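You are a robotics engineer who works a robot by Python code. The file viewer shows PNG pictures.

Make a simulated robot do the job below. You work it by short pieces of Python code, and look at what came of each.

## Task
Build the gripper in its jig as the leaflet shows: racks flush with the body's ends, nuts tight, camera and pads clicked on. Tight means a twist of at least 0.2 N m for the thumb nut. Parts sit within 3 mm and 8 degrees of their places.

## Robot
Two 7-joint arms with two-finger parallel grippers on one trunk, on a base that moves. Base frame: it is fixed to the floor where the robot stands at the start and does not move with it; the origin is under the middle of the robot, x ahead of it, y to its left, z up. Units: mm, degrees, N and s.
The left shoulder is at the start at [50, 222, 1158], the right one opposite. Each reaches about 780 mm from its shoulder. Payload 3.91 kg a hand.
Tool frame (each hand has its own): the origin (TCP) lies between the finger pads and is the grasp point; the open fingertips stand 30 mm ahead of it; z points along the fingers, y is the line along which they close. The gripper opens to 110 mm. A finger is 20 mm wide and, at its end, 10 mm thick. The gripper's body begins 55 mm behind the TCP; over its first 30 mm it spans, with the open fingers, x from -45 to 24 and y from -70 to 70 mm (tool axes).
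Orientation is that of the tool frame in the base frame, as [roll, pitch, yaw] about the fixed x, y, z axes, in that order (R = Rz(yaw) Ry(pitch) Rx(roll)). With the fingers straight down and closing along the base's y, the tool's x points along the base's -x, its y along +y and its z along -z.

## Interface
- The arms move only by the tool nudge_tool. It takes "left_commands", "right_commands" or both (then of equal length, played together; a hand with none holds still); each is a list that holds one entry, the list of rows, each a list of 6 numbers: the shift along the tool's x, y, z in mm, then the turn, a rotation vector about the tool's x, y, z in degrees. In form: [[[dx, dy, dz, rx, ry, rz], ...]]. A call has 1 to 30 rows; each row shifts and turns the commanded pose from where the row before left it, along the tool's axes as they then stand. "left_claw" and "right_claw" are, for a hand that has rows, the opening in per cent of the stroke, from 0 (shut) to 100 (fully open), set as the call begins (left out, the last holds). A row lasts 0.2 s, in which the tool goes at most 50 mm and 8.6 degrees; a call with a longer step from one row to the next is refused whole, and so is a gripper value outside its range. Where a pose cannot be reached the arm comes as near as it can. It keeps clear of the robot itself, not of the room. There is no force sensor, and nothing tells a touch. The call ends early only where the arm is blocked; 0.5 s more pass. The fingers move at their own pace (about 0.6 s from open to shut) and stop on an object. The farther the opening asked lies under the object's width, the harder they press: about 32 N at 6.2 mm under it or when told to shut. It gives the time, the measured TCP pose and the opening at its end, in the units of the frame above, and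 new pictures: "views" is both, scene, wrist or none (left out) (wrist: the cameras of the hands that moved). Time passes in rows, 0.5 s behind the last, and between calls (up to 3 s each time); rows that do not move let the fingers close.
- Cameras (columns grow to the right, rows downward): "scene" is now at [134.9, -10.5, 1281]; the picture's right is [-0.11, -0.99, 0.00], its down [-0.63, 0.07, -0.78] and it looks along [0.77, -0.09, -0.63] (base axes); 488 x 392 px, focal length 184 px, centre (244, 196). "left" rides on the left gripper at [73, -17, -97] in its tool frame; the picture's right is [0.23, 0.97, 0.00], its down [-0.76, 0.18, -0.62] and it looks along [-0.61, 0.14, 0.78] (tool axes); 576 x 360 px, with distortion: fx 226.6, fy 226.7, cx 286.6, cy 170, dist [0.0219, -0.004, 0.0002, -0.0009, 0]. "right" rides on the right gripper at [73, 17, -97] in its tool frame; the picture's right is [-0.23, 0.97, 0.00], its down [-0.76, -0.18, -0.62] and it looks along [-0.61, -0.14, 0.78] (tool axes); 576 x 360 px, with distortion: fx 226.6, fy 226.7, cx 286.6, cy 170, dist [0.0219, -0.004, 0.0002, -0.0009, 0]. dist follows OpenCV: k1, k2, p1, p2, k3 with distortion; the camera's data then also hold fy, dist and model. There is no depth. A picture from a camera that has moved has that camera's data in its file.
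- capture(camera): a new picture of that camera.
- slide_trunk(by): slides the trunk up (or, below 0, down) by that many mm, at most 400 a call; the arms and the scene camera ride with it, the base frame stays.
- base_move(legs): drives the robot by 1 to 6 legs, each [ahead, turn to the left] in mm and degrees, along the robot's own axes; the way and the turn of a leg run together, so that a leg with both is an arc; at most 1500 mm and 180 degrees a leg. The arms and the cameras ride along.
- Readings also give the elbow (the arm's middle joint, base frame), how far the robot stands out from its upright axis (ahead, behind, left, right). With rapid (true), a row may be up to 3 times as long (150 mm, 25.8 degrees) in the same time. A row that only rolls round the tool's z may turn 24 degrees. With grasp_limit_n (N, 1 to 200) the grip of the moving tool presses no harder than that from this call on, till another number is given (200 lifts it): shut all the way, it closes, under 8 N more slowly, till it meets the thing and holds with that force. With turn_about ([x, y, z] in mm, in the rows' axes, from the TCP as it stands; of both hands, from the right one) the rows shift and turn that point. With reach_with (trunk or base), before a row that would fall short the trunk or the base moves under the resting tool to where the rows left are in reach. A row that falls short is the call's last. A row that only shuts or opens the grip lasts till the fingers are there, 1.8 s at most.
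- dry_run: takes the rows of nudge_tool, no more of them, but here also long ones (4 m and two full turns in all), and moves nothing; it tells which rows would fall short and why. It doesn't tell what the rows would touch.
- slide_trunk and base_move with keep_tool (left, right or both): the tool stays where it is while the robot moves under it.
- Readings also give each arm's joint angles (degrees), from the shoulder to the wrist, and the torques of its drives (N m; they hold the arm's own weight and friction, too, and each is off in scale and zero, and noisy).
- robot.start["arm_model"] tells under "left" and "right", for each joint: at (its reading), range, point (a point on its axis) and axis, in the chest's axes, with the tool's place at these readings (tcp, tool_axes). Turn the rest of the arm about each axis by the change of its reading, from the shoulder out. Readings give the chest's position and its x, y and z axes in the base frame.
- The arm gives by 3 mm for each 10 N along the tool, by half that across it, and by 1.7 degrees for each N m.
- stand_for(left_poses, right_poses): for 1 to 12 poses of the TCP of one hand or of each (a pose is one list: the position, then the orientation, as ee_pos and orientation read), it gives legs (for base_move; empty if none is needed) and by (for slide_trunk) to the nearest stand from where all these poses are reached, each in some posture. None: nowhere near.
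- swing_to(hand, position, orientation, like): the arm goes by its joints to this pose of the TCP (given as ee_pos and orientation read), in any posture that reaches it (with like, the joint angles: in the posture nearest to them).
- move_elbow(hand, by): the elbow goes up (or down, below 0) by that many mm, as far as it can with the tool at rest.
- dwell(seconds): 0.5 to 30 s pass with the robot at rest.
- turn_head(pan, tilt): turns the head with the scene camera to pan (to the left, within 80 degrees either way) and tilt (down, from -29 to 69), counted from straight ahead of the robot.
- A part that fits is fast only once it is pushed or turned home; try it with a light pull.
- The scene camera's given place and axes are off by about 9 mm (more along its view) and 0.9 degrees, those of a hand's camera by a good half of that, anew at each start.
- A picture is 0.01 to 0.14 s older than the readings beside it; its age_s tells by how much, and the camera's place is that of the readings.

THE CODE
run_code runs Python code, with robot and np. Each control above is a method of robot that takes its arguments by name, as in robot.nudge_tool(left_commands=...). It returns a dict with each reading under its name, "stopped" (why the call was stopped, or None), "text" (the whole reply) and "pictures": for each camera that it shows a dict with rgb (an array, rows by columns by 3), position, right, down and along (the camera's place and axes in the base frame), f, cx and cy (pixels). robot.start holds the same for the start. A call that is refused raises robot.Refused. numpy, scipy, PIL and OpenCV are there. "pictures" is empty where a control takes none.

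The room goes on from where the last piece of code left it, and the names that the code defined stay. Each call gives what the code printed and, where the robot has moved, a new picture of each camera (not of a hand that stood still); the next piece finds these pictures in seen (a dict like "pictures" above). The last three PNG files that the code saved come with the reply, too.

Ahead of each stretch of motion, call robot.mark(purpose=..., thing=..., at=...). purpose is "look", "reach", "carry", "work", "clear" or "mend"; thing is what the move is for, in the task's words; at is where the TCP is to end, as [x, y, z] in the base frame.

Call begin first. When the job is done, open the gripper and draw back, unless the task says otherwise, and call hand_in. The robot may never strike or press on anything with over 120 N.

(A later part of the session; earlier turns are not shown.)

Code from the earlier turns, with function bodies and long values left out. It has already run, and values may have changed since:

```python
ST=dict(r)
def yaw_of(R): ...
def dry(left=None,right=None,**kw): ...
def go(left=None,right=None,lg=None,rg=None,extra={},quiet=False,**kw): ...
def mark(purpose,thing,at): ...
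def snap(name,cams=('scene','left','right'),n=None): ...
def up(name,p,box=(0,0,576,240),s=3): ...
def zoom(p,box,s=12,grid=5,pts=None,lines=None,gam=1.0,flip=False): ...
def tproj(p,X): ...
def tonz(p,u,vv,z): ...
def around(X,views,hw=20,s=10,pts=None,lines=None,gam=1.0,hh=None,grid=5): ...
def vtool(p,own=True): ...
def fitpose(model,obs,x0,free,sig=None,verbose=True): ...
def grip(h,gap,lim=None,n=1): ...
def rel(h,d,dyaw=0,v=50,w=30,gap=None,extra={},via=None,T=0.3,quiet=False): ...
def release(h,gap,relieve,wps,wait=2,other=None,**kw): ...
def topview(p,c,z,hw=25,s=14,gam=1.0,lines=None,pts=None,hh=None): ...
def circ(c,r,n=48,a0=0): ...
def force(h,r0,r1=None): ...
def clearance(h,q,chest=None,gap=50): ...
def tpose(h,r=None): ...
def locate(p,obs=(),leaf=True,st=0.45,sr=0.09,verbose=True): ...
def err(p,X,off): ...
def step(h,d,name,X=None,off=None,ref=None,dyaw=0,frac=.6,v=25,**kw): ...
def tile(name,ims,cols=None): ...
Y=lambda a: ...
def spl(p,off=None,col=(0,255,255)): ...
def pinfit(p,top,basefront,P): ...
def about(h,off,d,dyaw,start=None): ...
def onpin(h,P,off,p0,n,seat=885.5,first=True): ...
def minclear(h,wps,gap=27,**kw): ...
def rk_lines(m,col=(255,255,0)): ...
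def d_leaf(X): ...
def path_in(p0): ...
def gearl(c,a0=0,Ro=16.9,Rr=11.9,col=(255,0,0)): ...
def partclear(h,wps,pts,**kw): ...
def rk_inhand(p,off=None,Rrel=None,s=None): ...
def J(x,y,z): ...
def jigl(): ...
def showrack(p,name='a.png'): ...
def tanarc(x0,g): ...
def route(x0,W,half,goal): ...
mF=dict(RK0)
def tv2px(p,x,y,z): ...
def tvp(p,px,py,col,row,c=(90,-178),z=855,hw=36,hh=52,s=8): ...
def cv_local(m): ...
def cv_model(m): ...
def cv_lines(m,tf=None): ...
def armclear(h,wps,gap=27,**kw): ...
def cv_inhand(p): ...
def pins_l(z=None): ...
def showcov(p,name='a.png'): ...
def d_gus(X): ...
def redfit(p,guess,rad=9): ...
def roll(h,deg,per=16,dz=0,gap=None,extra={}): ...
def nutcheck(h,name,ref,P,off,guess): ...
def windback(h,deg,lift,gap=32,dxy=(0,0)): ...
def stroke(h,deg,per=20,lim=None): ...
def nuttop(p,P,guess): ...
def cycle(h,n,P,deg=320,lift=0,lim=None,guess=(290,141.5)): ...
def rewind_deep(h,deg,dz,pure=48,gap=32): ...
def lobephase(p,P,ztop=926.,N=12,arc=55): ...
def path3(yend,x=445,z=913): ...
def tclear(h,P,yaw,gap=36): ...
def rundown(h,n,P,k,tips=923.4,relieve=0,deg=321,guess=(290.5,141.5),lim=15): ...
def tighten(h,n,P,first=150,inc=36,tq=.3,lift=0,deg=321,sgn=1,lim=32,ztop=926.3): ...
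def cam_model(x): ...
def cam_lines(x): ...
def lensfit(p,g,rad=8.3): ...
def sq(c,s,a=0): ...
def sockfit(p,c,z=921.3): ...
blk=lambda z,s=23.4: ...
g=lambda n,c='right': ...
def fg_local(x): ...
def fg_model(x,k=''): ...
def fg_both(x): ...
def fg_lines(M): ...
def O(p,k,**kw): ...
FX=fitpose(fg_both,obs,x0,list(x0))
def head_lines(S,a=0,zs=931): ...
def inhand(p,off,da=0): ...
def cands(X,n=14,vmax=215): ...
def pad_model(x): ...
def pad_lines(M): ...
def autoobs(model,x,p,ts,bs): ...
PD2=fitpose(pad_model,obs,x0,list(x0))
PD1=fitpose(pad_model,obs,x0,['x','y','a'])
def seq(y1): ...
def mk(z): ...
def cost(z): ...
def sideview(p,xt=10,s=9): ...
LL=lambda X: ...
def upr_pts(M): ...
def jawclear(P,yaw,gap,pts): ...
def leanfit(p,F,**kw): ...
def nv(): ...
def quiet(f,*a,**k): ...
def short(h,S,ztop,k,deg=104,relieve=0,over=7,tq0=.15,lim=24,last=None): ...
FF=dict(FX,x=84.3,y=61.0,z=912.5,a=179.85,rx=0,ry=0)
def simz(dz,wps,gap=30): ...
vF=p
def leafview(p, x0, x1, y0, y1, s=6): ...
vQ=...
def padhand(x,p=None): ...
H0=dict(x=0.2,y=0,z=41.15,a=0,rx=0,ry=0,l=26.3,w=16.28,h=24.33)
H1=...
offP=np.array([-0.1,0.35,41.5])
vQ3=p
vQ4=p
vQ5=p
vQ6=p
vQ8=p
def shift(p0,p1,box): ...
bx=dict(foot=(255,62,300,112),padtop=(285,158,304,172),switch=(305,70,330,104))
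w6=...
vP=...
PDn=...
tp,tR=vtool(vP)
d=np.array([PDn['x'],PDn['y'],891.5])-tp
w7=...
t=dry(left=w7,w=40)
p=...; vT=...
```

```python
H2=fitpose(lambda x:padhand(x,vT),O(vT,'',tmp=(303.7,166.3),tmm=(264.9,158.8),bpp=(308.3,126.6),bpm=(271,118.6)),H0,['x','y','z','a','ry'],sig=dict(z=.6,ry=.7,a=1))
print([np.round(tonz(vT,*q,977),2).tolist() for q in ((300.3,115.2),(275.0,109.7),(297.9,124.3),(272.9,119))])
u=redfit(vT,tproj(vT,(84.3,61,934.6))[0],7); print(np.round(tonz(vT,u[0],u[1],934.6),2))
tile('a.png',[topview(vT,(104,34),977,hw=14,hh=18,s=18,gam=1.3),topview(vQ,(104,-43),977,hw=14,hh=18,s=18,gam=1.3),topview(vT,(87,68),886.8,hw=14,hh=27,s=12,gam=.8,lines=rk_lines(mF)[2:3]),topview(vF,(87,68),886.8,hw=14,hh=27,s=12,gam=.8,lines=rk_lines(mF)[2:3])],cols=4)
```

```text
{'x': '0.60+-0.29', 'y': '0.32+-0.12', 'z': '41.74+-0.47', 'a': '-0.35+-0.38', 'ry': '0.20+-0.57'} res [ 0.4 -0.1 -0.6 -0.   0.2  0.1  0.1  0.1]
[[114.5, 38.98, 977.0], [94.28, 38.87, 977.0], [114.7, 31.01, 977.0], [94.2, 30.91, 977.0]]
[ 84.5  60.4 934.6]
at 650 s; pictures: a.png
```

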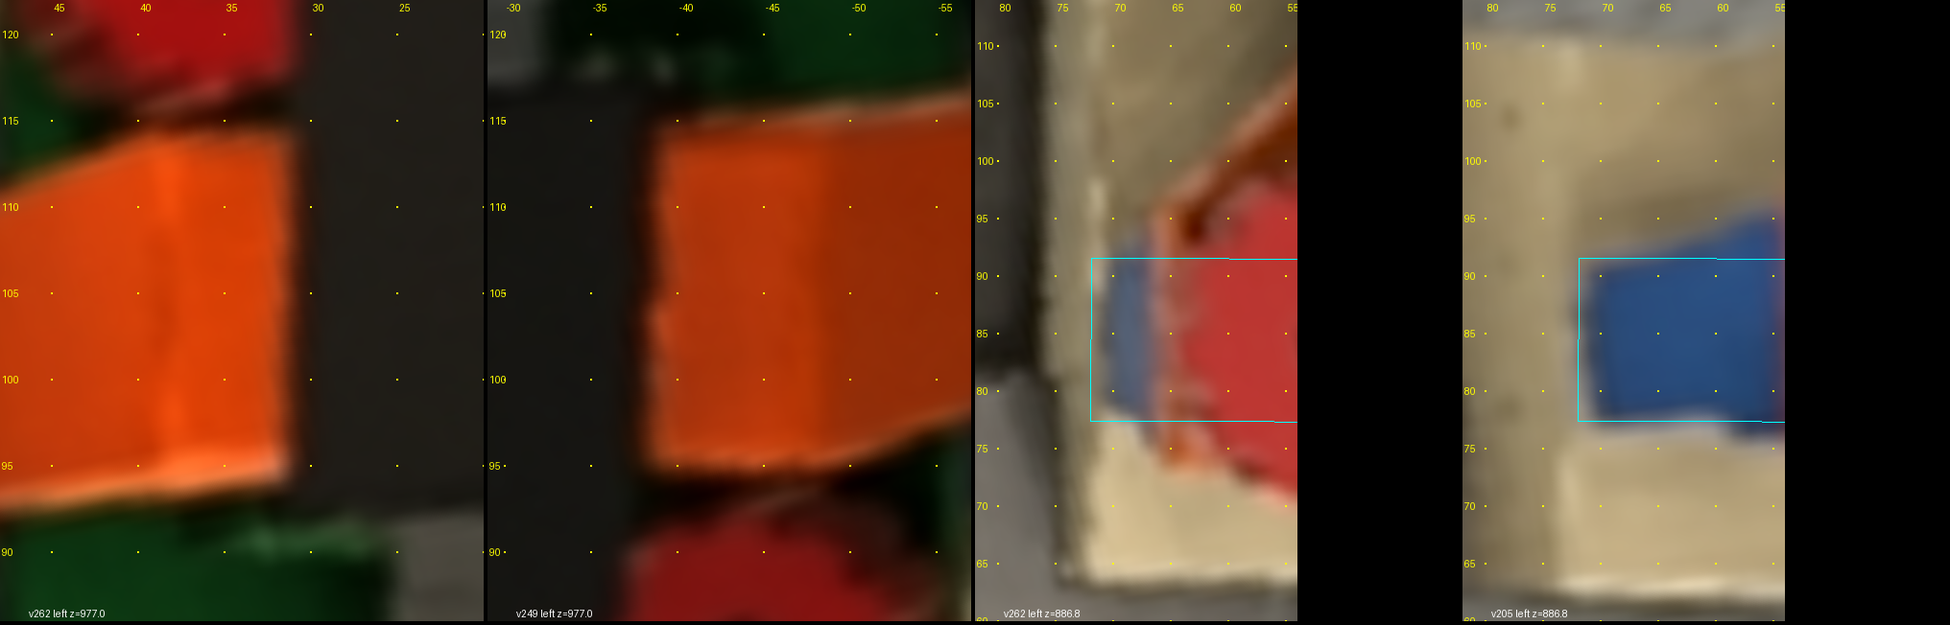

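```python
UF=np.array([104.3,33.6,977.]); offP2=np.array([0.7,0.3,41.4])
e=err(vT,UF+[0,0,1.8],offP2)
p,e=step('left',e,nv(),UF+[0,0,1.8],offP2,ref=vT,dyaw=0.1,v=35); vT2=p
FF2=dict(FF,x=84.45,y=61.1,a=180)
tile('a.png',[zoom(p,(250,80,330,175),s=9,flip=True,gam=.7,lines=[(tproj(p,l),c_) for l,c_ in fg_lines(fg_model(FF2))[2:]+pad_lines(padhand(H2,p))])])
```

```text
part at [104.88, 34.49, 1001.8] yaw -90.09 error [-0.58, -0.89, -23.0]
left [103.67, 32.53, 1020.65] read [ 103.7   31.6 1020.9] yaw -89.94 z-axis [0.18, 0.43] gap 26.2 
   q [77.7, 56.5, -76.5, 91.1, -96.7, 93.8, -139.9] tq [10.51, 0.92, 5.57, 0.62, -0.16, -0.16, 0.17] elb [ 270.9  260.  1195.1]
t 651.8 stopped None base [-156.   544.6] -96.4 chest [-157.9  541.6 1229.8]
('v263', 'left') n 97 corr [-0.2 -0.3 -0.1] rms 0.15 pts [] tool [103.63, 32.19, 1020.55]
part at [104.12, 33.16, 979.16] yaw -89.97 error [0.18, 0.44, -0.36]
force ([-0.1, 1.2, 1.0], -0.06)
at 652 s; pictures: scene, left, a.png
```

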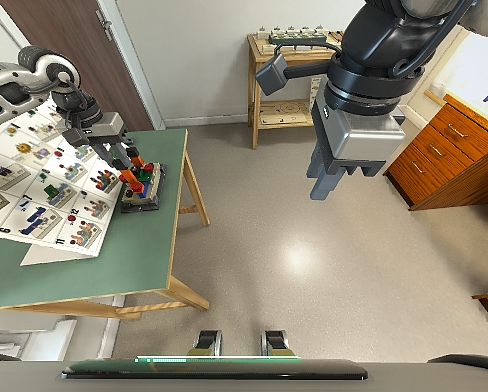

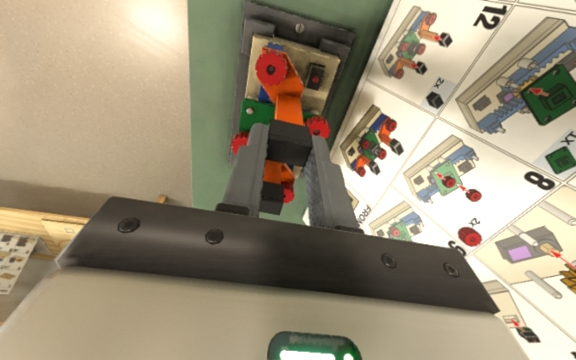

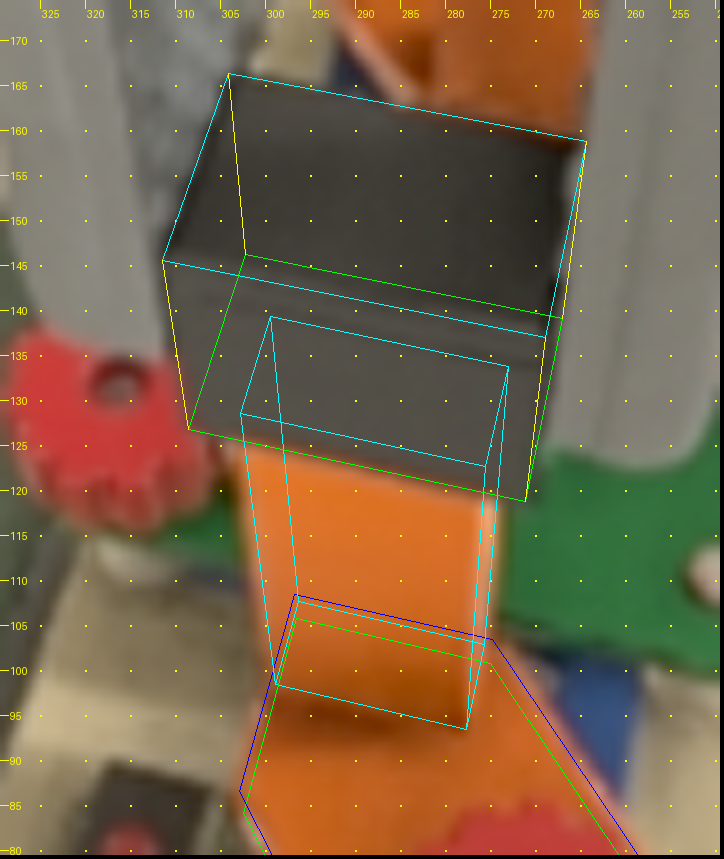

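```python
p,e=step('left',(0.15,0.4,-5.8),nv(),UF,offP2,ref=vT2,frac=.2,v=8); vT3=p
tile('a.png',[zoom(p,(250,80,330,175),s=7,flip=True,gam=.7,lines=[(tproj(p,l),c_) for l,c_ in fg_lines(fg_model(FF2))[2:]+pad_lines(padhand(H2,p))])])
```

```text
left [103.65, 32.55, 1017.99] read [ 104.    32.  1017.8] yaw -89.90 z-axis [0.51, 0.22] gap 26.2 
   q [77.4, 56.3, -76.6, 91.0, -97.1, 93.4, -139.8] tq [8.49, -0.24, 4.09, 1.29, 0.02, -0.38, 0.19] elb [ 274.6  265.1 1196.7]
t 653.2 stopped None base [-156.   544.6] -96.4 chest [-158.3  542.1 1229.6]
('v264', 'left') n 96 corr [-0.2 -0.5 -0.4] rms 0.14 pts [] tool [103.37, 32.18, 1017.52]
part at [104.02, 33.07, 976.12] yaw -89.92 error [0.28, 0.53, 0.88]
force ([1.8, 0.1, 5.1], -0.01)
at 653 s; pictures: scene, left, a.png
```

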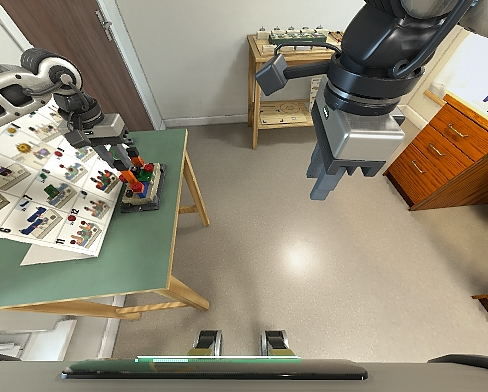

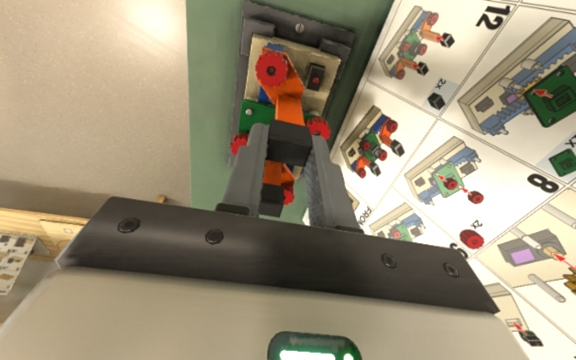

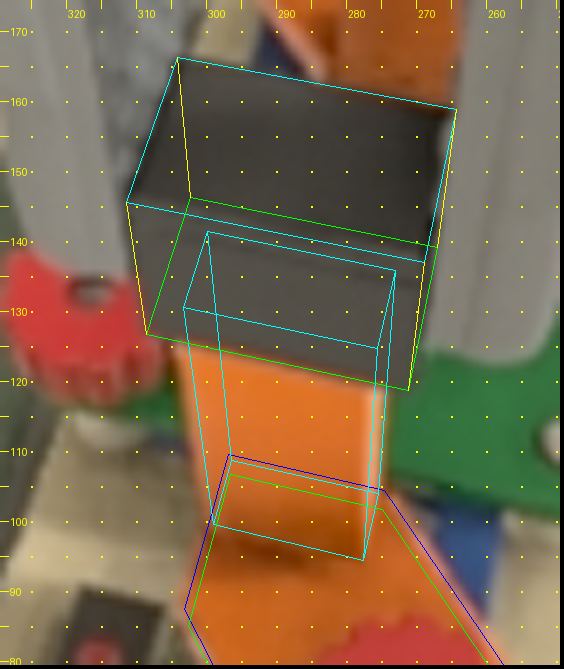

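```python
p,e=step('left',(0.6,0.6,3.2),nv(),UF,offP2,ref=vT2,frac=.9,v=8); vT4=p
tile('a.png',[zoom(q_,(260,95,320,140),s=10,flip=True,gam=.8) for q_ in (vQ3,vQ4,vT2,vT3,vT4)],cols=3)
```

```text
left [102.82, 33.39, 1017.42] read [ 103.4   32.4 1017.4] yaw -90.07 z-axis [0.29, 0.31] gap 26.2 
   q [77.4, 56.5, -76.6, 91.4, -97.0, 93.4, -139.7] tq [11.01, 0.71, 5.7, 0.63, 0.15, 0.03, 0.11] elb [ 274.6  265.1 1196.7]
t 654.1 stopped None base [-156.   544.6] -96.4 chest [-158.2  541.7 1229.5]
('v265', 'left') n 96 corr [ 0.  -0.3 -0.2] rms 0.15 pts [] tool [102.93, 33.14, 1017.2]
part at [103.52, 34.03, 975.8] yaw -90.00 error [0.78, -0.43, 1.2]
force ([0.4, -1.6, -1.5], 0.05)
at 654 s; pictures: scene, a.png
```

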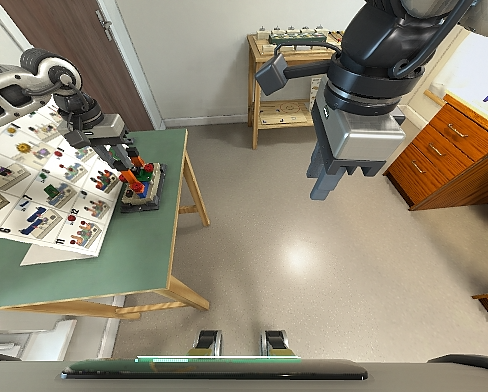

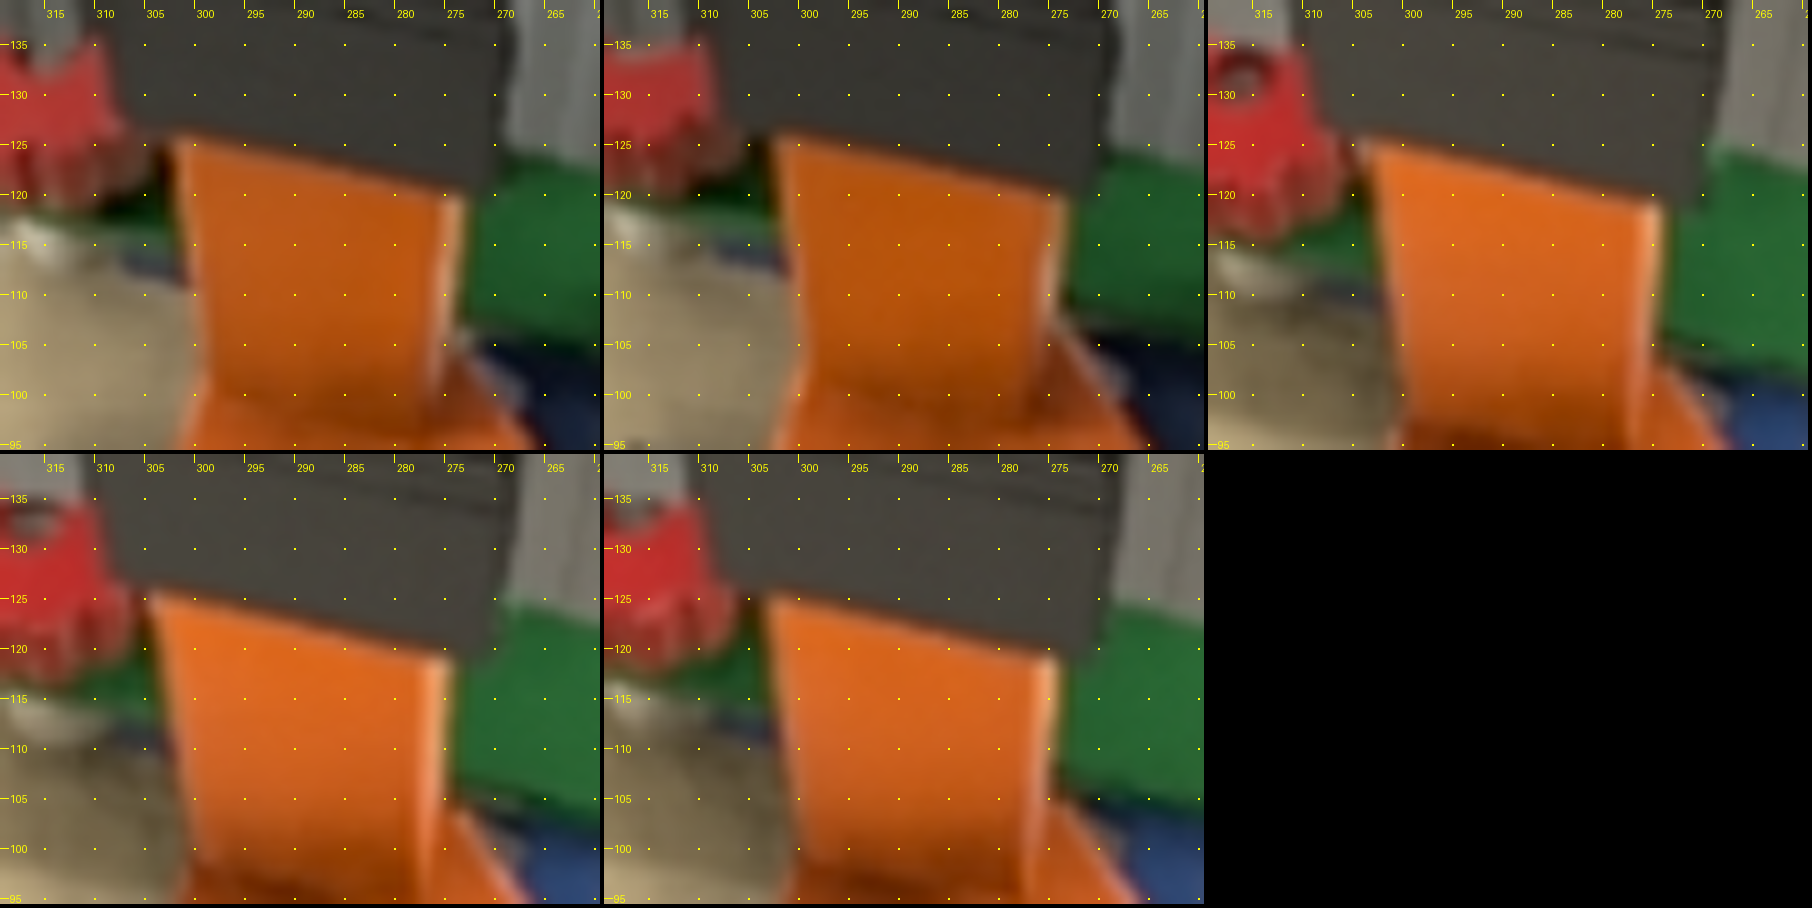

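```python
p,e=step('left',(0.5,0.0,-4.0),nv(),UF,offP2,ref=vT2,frac=.2,v=8); vT5=p
tile('a.png',[zoom(q_,(260,95,320,140),s=10,flip=True,gam=.8) for q_ in (vT4,vT5)],cols=2)
```

```text
left [103.8, 33.53, 1016.94] read [ 104.4   32.7 1016.5] yaw -90.00 z-axis [0.36, 0.17] gap 26.2 
   q [77.2, 56.7, -76.5, 91.4, -97.2, 93.2, -139.9] tq [8.41, 1.0, 3.93, 1.62, 0.34, -0.08, 0.15] elb [ 275.5  268.1 1194.5]
t 655.0 stopped None base [-156.   544.6] -96.4 chest [-158.2  541.9 1229.6]
('v266', 'left') n 94 corr [ 0.7 -0.4 -0.6] rms 0.15 pts [] tool [104.56, 33.21, 1016.31]
part at [105.18, 34.03, 974.92] yaw -89.96 error [-0.88, -0.43, 2.08]
force ([1.6, -2.2, 4.3], 0.02)
at 655 s; pictures: scene, a.png
```

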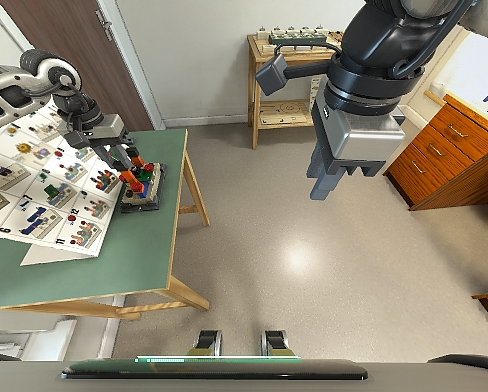

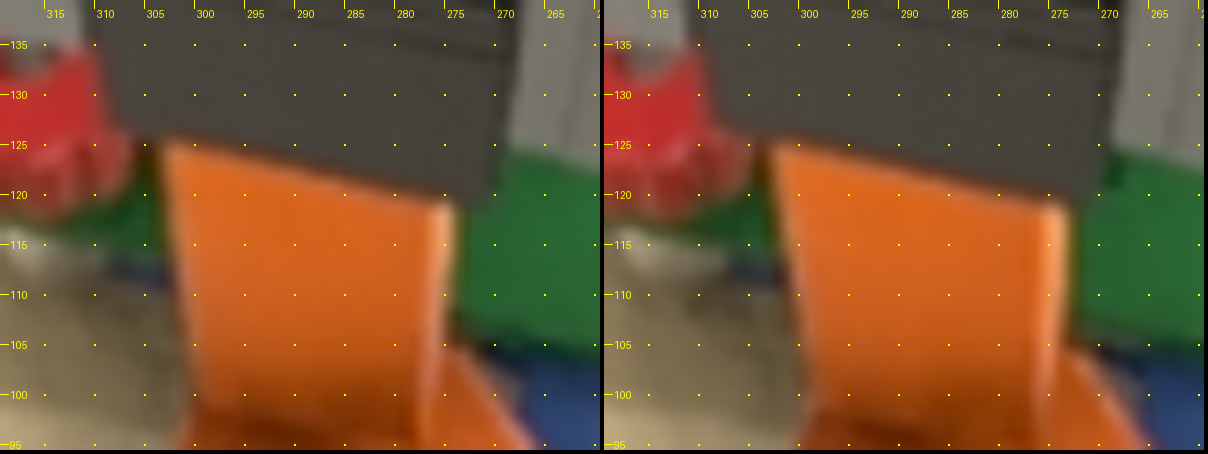

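```python
def nutc(q_,g_):
    uv=tproj(q_,g_)[0]; im=q_['rgb'].astype(np.float32); red=im[...,0]-im[...,1]*1.0-0*im[...,2]
    # centre of the dark bore, by the red ring round it
    u0,v0=uv
    for it in range(5):
        U,W_=np.meshgrid(np.arange(int(u0)-8,int(u0)+10),np.arange(int(v0)-8,int(v0)+10)); r=red[W_,U]; m=np.hypot(U-u0,W_-v0)<7.5; hi=np.percentile(r[m],80); w=np.clip((hi*.85-r)/(.5*hi),0,1)*m
        u0,v0=(w*U).sum()/w.sum(),(w*W_).sum()/w.sum()
    return tonz(q_,u0,v0,g_[2])
for q_ in (vQ,vQ3,vQ4,vQ5,vQ6,vQ8):
    n_=nutc(q_,(124,-70,934.6)); tp,tR=vtool(q_); c_=tp+tR@offP; print(q_['name'],'nut',np.round(n_,2),'pad',np.round(c_,2),'pad-nut',np.round(c_-n_,2))
for q_ in (vT,vT2,vT3,vT4,vT5):
    n_=nutc(q_,(84.4,60.5,934.6)); tp,tR=vtool(q_); c_=tp+tR@offP2; print(q_['name'],'nut',np.round(n_,2),'pad',np.round(c_,2),'pad-nut',np.round((c_-n_)*[-1,-1,1],2))
tile('a.png',[zoom(q_,(245,45,325,175),s=7,flip=True,gam=.8) for q_ in (vQ4,vT3,vT5)],cols=3)
```

```text
v249 nut [123.8 -70.5 934.6] pad [ 104.4  -42.1 1004.6] pad-nut [-19.4  28.4  70. ]
v251 nut [123.9 -70.5 934.6] pad [104.7 -43.8 978.4] pad-nut [-19.2  26.7  43.8]
v252 nut [124.6 -70.4 934.6] pad [105.3 -43.2 974.2] pad-nut [-19.2  27.2  39.6]
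v253 nut [124.8 -70.9 934.6] pad [104.4 -44.2 959.3] pad-nut [-20.4  26.6  24.7]
v254 nut [124.6 -70.  934.6] pad [104.6 -43.1 956.3] pad-nut [-20.   26.9  21.7]
v256 nut [124.  -70.  934.6] pad [103.8 -43.2 956. ] pad-nut [-20.3  26.7  21.4]
v262 nut [ 84.5  60.3 934.6] pad [ 104.9   34.5 1001.8] pad-nut [-20.4  25.8  67.2]
v263 nut [ 84.5  60.2 934.6] pad [104.1  33.2 979.2] pad-nut [-19.7  27.   44.6]
v264 nut [ 84.9  60.2 934.6] pad [104.   33.1 976.1] pad-nut [-19.1  27.2  41.5]
v265 nut [ 83.8  60.7 934.6] pad [103.5  34.  975.8] pad-nut [-19.8  26.6  41.2]
v266 nut [ 84.5  60.8 934.6] pad [105.2  34.  974.9] pad-nut [-20.7  26.8  40.3]
at 655 s; pictures: a.png
```

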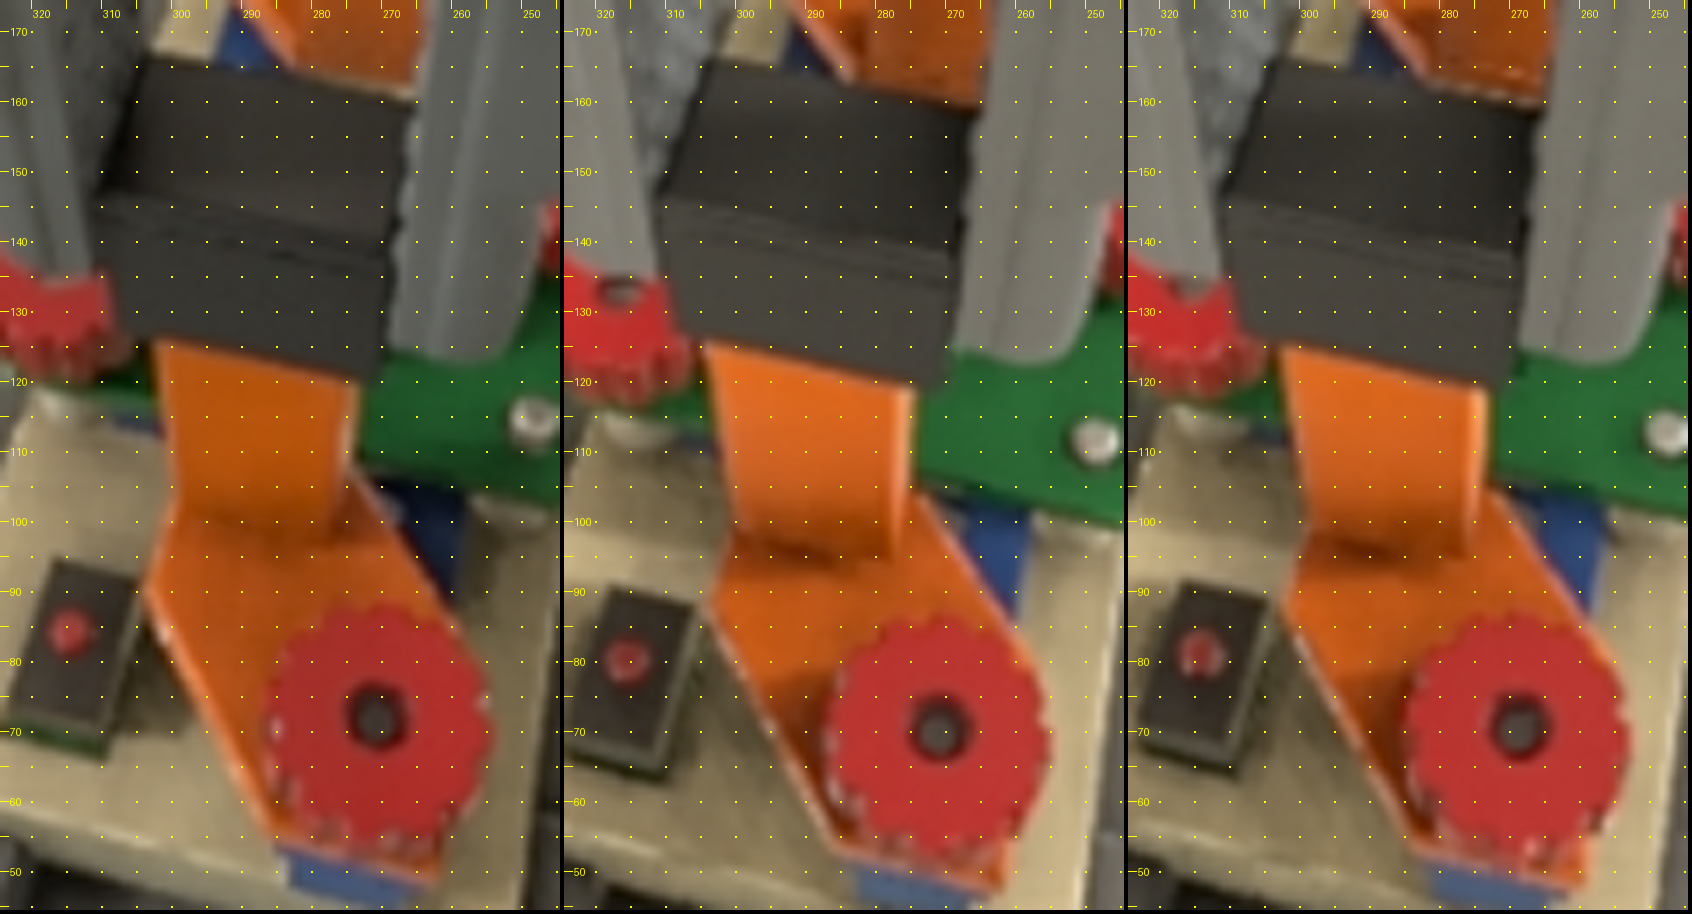

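```python
P0,R0=tpose('left')
go(left=[(P0+[-0.1,-0.4,3.0],R0),(P0+[-0.2,-0.8,2.6],R0),(P0+[-0.2,-0.8,-1.0],R0)],v=8,T=.2)
p=snap(nv(),('left',))['left']; locate(p); vT6=p; err(p,UF,offP2); print(force('left',vT2['st']))
n_=nutc(p,(84.4,60.5,934.6)); tp,tR=vtool(p); c_=tp+tR@offP2; print('nut',np.round(n_,2),'pad-nut',np.round((c_-n_)*[-1,-1,1],2))
tile('a.png',[zoom(q_,(260,95,320,140),s=10,flip=True,gam=.8) for q_ in (vT5,vT6)],cols=2)
```

```text
left [104.82, 32.45, 1012.3] read [ 106.    32.6 1012. ] yaw -90.02 z-axis [0.35, 0.33] gap 26.2 
   q [76.8, 56.5, -76.7, 90.9, -97.2, 92.7, -140.2] tq [10.68, 1.86, 5.47, 1.16, -0.13, -0.12, 0.16] elb [ 270.7  265.5 1196.5]
t 656.4 stopped None base [-156.   544.6] -96.4 chest [-158.2  541.6 1229.6]
('v267', 'left') n 91 corr [-0.2 -0.2 -0.2] rms 0.14 pts [] tool [104.61, 32.33, 1012.02]
part at [105.13, 33.3, 970.63] yaw -90.01 error [-0.83, 0.3, 6.37]
([-0.1, -0.4, -0.3], 0.01)
nut [ 85.4  60.4 934.6] pad-nut [-19.7  27.1  36. ]
at 656 s; pictures: scene, left, a.png
```

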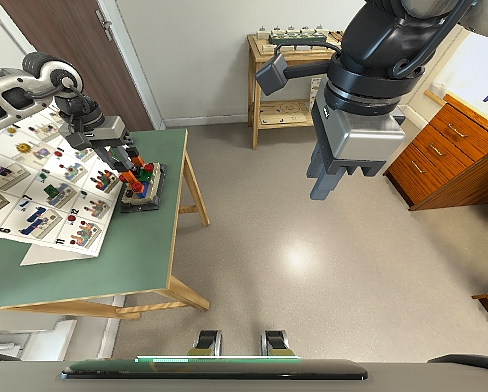

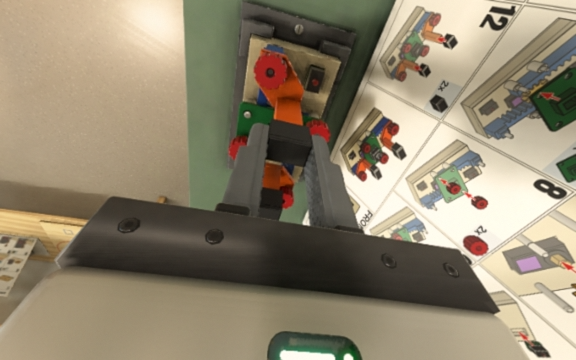

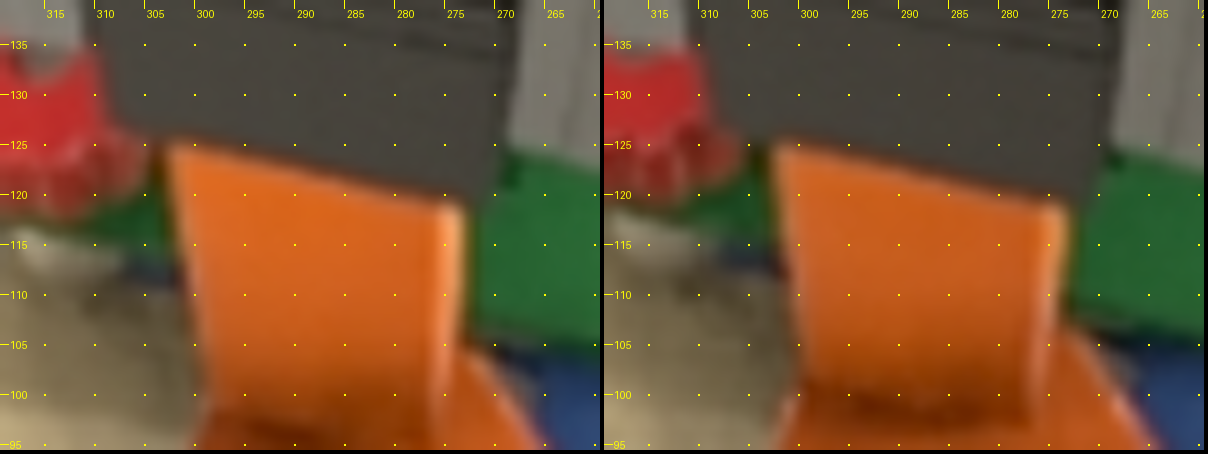

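```python
mark('work','second pad, pressed home on the front finger',(104.2,33.8,997))
P0,R0=tpose('left')
go(left=[(P0+[-0.3,0.5,-7],R0),(P0+[-0.6,1.4,-12],R0),(P0+[-0.6,1.4,-17],R0,8)],v=14,T=.2)
p=snap(nv(),('left',))['left']; locate(p); vT7=p; err(p,UF,offP2); print(force('left',vT2['st']))
n_=nutc(p,(84.4,61,934.6)); tp,tR=vtool(p); c_=tp+tR@offP2; print('nut',np.round(n_,2),'pad-nut',np.round((c_-n_)*[-1,-1,1],2))
tile('a.png',[zoom(p,(245,35,330,175),s=6,flip=True,gam=.8,lines=[(tproj(p,l),c_) for l,c_ in rk_lines(mF)[2:3]+pad_lines(padhand(H2,p))])])
```

```text
left [103.41, 35.12, 997.27] read [103.6  35.3 996.7] yaw -89.97 z-axis [0.41, 0.38] gap 26.2 
   q [75.1, 56.4, -77.3, 91.1, -98.3, 90.9, -139.8] tq [9.84, 1.01, 4.96, 1.11, 0.03, -0.31, 0.11] elb [ 273.5  267.3 1185.9]
t 658.5 stopped None base [-156.   544.6] -96.4 chest [-158.2  541.9 1229.6]
('v268', 'left') n 85 corr [-0.3 -0.9 -0.5] rms 0.18 pts [] tool [103.16, 34.11, 996.87]
part at [103.77, 35.04, 955.48] yaw -89.95 error [0.53, -1.44, 21.52]
([1.1, -0.1, 1.9], 0.06)
nut [ 83.3  61.9 934.6] pad-nut [-20.4  26.9  20.9]
at 659 s; pictures: scene, left, a.png
```

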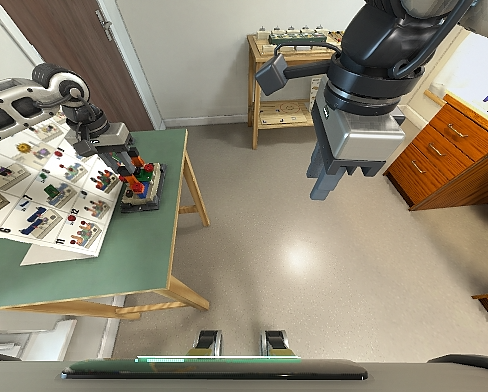

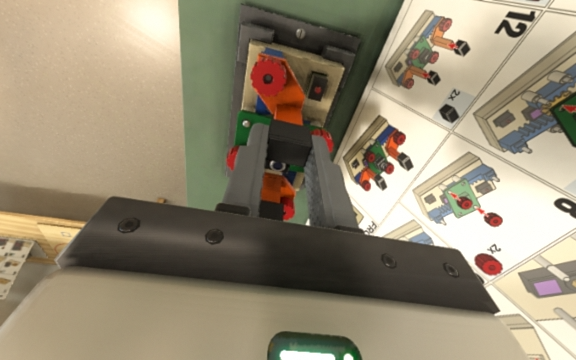

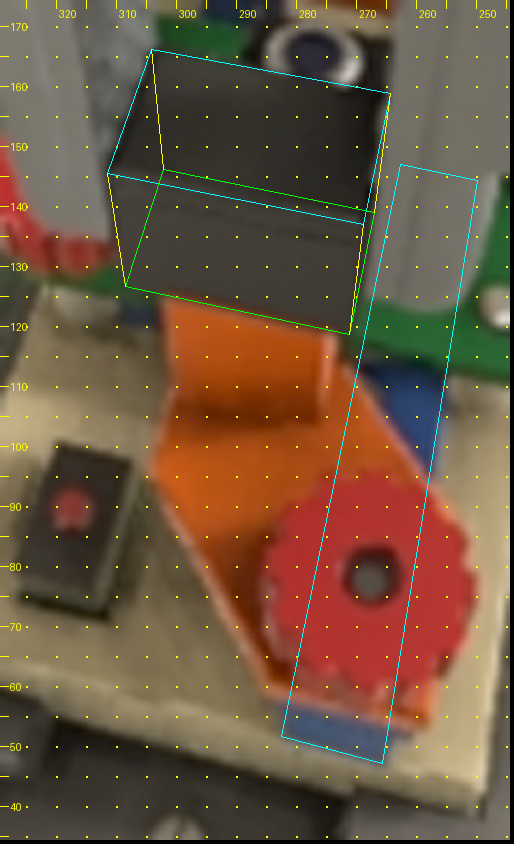

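```python
p,e=step('left',(0.7,-0.2,-10.5),nv(),UF,offP2,ref=vT2,frac=.3,v=9); vT8=p
n_=nutc(p,(84.4,61,934.6)); tp,tR=vtool(p); c_=tp+tR@offP2; print('nut',np.round(n_,2),'pad-nut',np.round((c_-n_)*[-1,-1,1],2))
tile('a.png',[zoom(p,(245,35,330,175),s=6,flip=True,gam=.8,lines=[(tproj(p,l),c_) for l,c_ in rk_lines(mF)[2:3]+pad_lines(padhand(H2,p))])])
```

```text
left [104.34, 34.48, 996.64] read [105.2  34.  996.8] yaw -90.07 z-axis [-0.11, 0.31] gap 26.2 
   q [74.8, 56.4, -77.1, 90.4, -98.1, 90.5, -140.5] tq [3.19, -1.12, -0.28, -0.03, -0.36, -1.31, 0.16] elb [ 273.7  267.1 1185.8]
t 660.3 stopped None base [-156.   544.6] -96.3 chest [-158.8  544.  1229.8]
('v269', 'left') n 83 corr [-0.4 -0.4 -0. ] rms 0.14 pts [] tool [104.01, 34.06, 996.65]
part at [104.3, 34.94, 955.26] yaw -89.95 error [-0.0, -1.34, 21.74]
force ([3.0, 5.2, 21.8], 0.01)
nut [ 83.7  61.8 934.6] pad-nut [-20.6  26.9  20.7]
at 660 s; pictures: scene, a.png
```

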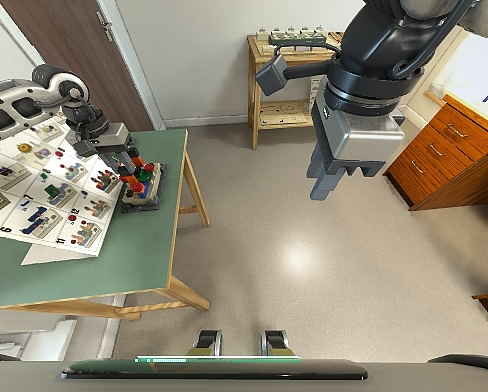

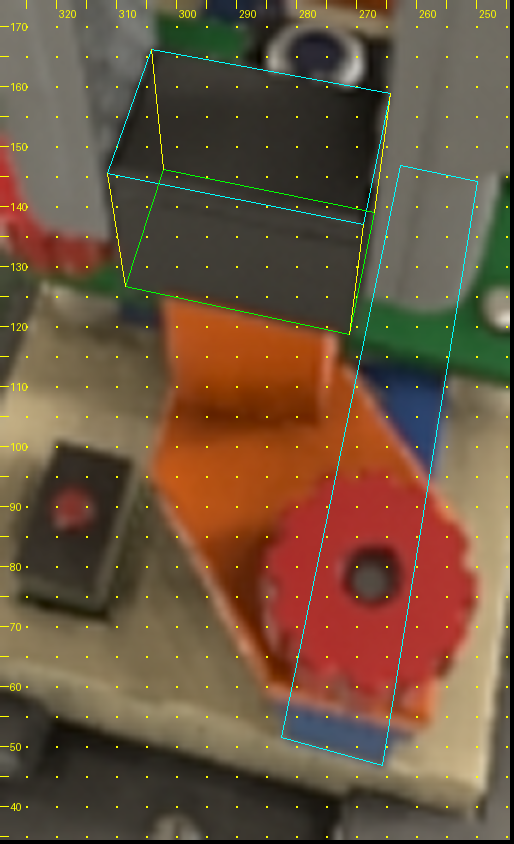

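```python
mark('work','second pad, light pull to check',(104,34,999))
p,e=step('left',(0.0,0.0,14.6),nv(),UF,offP2,ref=vT2,frac=.5,v=14); vT9=p
n_=nutc(p,(84.4,61,934.6)); tp,tR=vtool(p); c_=tp+tR@offP2; print('nut',np.round(n_,2),'pad-nut',np.round((c_-n_)*[-1,-1,1],2))
for k_,b_ in bx.items(): print(k_,[shift(vT7,q_,b_) for q_ in (vT8,vT9)])
tile('a.png',[zoom(q_,(245,35,330,175),s=6,flip=True,gam=.8,lines=[(tproj(q_,l),c_) for l,c_ in rk_lines(mF)[2:3]+pad_lines(padhand(H2,q_))]) for q_ in (vT8,vT9)],cols=2)
```

```text
left [104.02, 34.63, 998.21] read [104.4  33.9 997.4] yaw -90.05 z-axis [0.19, 0.66] gap 26.2 
   q [76.7, 56.7, -79.2, 91.1, -97.2, 90.2, -139.9] tq [12.91, 1.13, 6.82, 1.17, 0.02, 0.23, 0.1] elb [ 273.8  265.5 1189.7]
t 662.0 stopped None base [-156.   544.6] -96.4 chest [-157.9  541.  1229.8]
('v270', 'left') n 88 corr [-0.3 -0.4 -0.1] rms 0.16 pts [] tool [103.87, 34.27, 998.13]
part at [104.39, 35.37, 956.74] yaw -90.04 error [-0.09, -1.77, 20.26]
force ([-0.5, -2.2, -6.1], 0.07)
nut [ 84.   62.  934.6] pad-nut [-20.4  26.6  22.1]
foot [([-0.01, -0.04], 0.998), ([0.01, -0.06], 0.998)]
padtop [([-0.1, -0.0], 0.96), ([-0.01, -0.4], 0.974)]
switch [([0.04, 0.01], 0.999), ([-0.44, -0.34], 0.991)]
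at 662 s; pictures: scene, a.png
```

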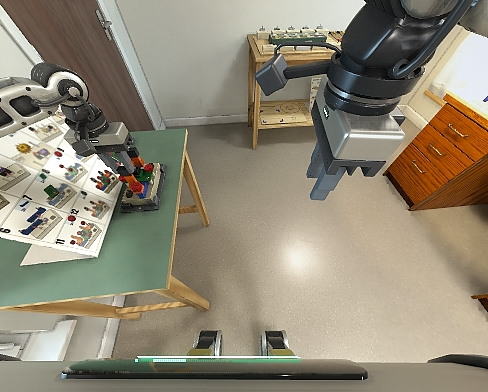

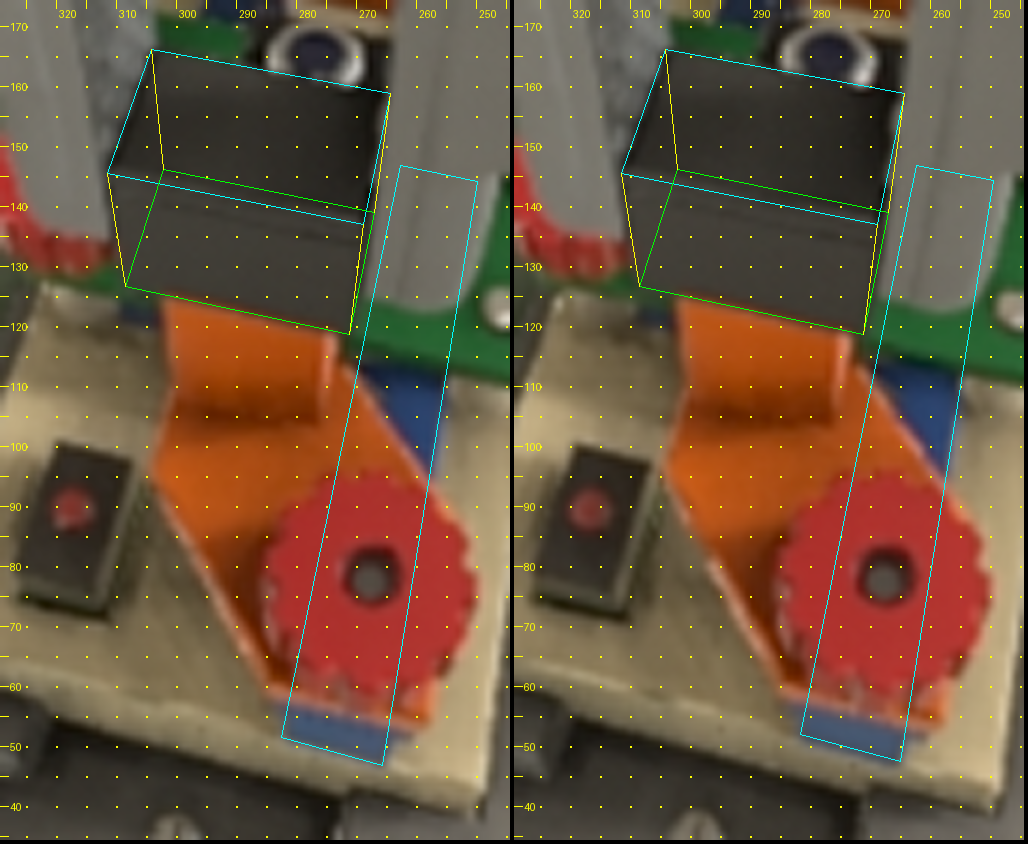

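```python
P0,R0=tpose('left')
rel('left',(0,-0.3,-2.4),v=10,T=.2,quiet=True)
P0,R0=tpose('left')
mark('clear','second pad',P0+[0,0,50])
release('left',42,(0,0,0),[(P0+[0,0,50],R0,90)],w=36)
p=snap(nv(),('left','scene')); vE=p['left']; locate(vE)
up('a.png',vE,box=(200,10,380,230),s=5)
```

```text
left [104.77, 34.58, 1047.96] read [ 105.4   34.1 1047.8] yaw -89.98 z-axis [0.26, 0.24] gap 41.8 
   q [81.3, 57.1, -76.6, 91.9, -94.5, 96.5, -139.5] tq [10.8, 0.34, 5.56, 0.81, -0.08, -0.01, 0.16] elb [ 275.5  265.3 1206.8]
t 665.0 stopped None base [-156.   544.6] -96.4 chest [-158.1  541.3 1229.9]
('v271', 'left') n 105 corr [-0.4 -0.1 -0.8] rms 0.14 pts [] tool [104.37, 34.57, 1047.12]
at 665 s; pictures: scene, left, a.png
```

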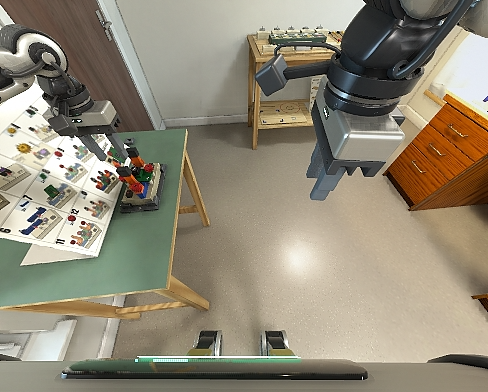

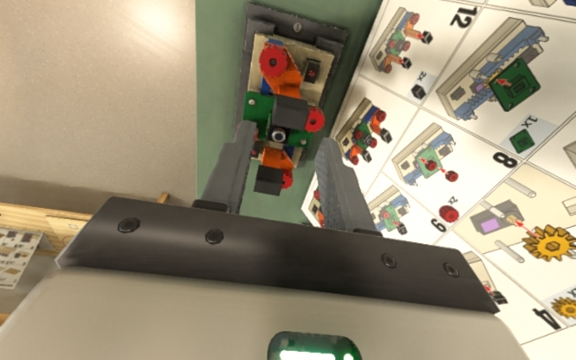

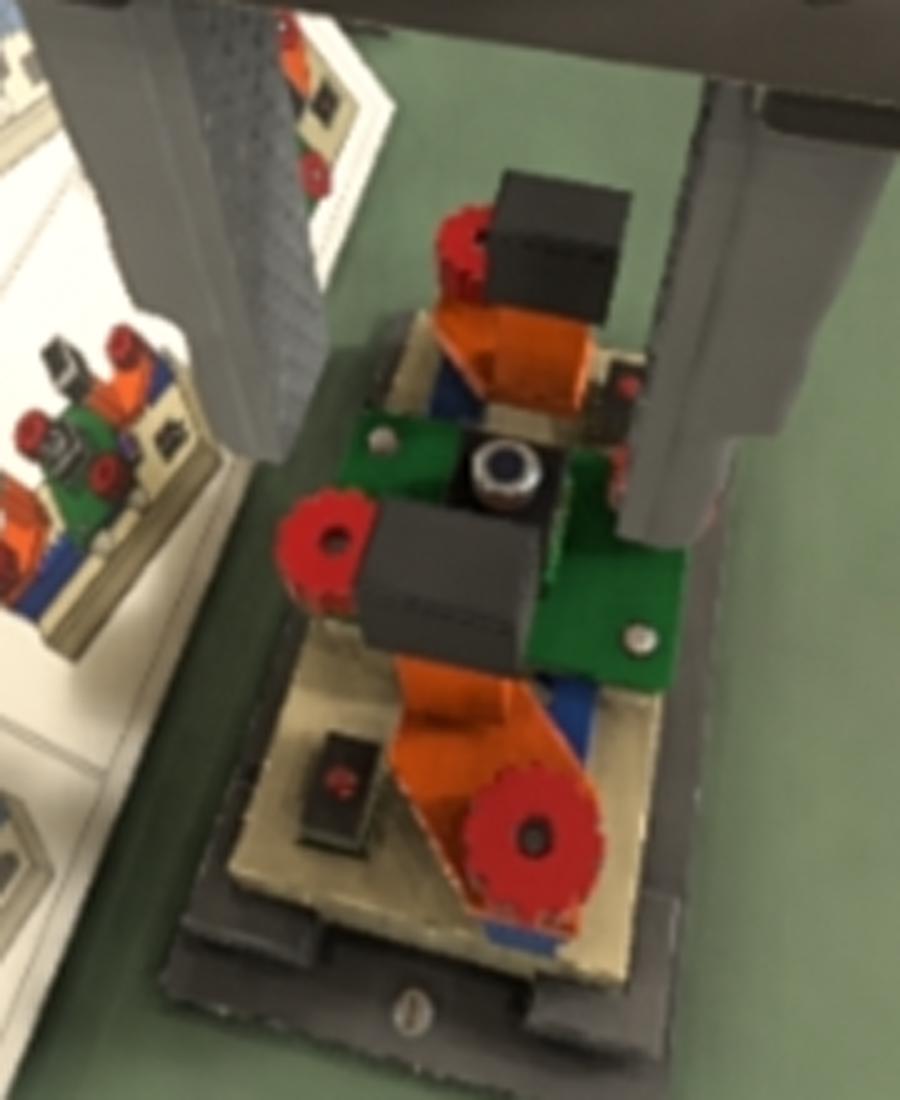

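```python
PFn=dict(PD2,x=104.4,y=34.3,z=956.0,a=0); PRn=dict(PD2,x=103.4,y=-42.3,z=956.0,a=0)
FRn=dict(FX,x=123.1,y=-69.75,z=912.5,a=-0.15,rx=0,ry=0); FFn=dict(FX,x=84.5,y=61.6,z=912.5,a=179.85,rx=0,ry=0)
L_=pad_lines(pad_model(PFn))+pad_lines(pad_model(PRn))+fg_lines(fg_model(FRn))[4:6]+fg_lines(fg_model(FFn))[4:6]+rk_lines(mF)[2:3]+[(circ(np.array([123.1,-69.75,934.6]),12.),(255,255,0)),(circ(np.array([84.5,61.6,934.6]),12.),(255,255,0))]
tile('a.png',[zoom(vE,(240,130,320,205),s=11,flip=True,gam=.7,lines=[(tproj(vE,l),c_) for l,c_ in L_]),zoom(vE,(240,130,320,205),s=11,flip=True,gam=.7)],cols=2)
tile('b.png',[zoom(vE,(245,30,325,135),s=9,flip=True,gam=.7,lines=[(tproj(vE,l),c_) for l,c_ in L_]),topview(vE,(87,68),886.8,hw=14,hh=35,s=13,gam=.8,lines=rk_lines(mF)[2:3])],cols=2)
print(nutc(vE,(84.4,61.5,934.6)))
```

```text
[ 85.9  61.9 934.6]
at 665 s; pictures: a.png, b.png
```

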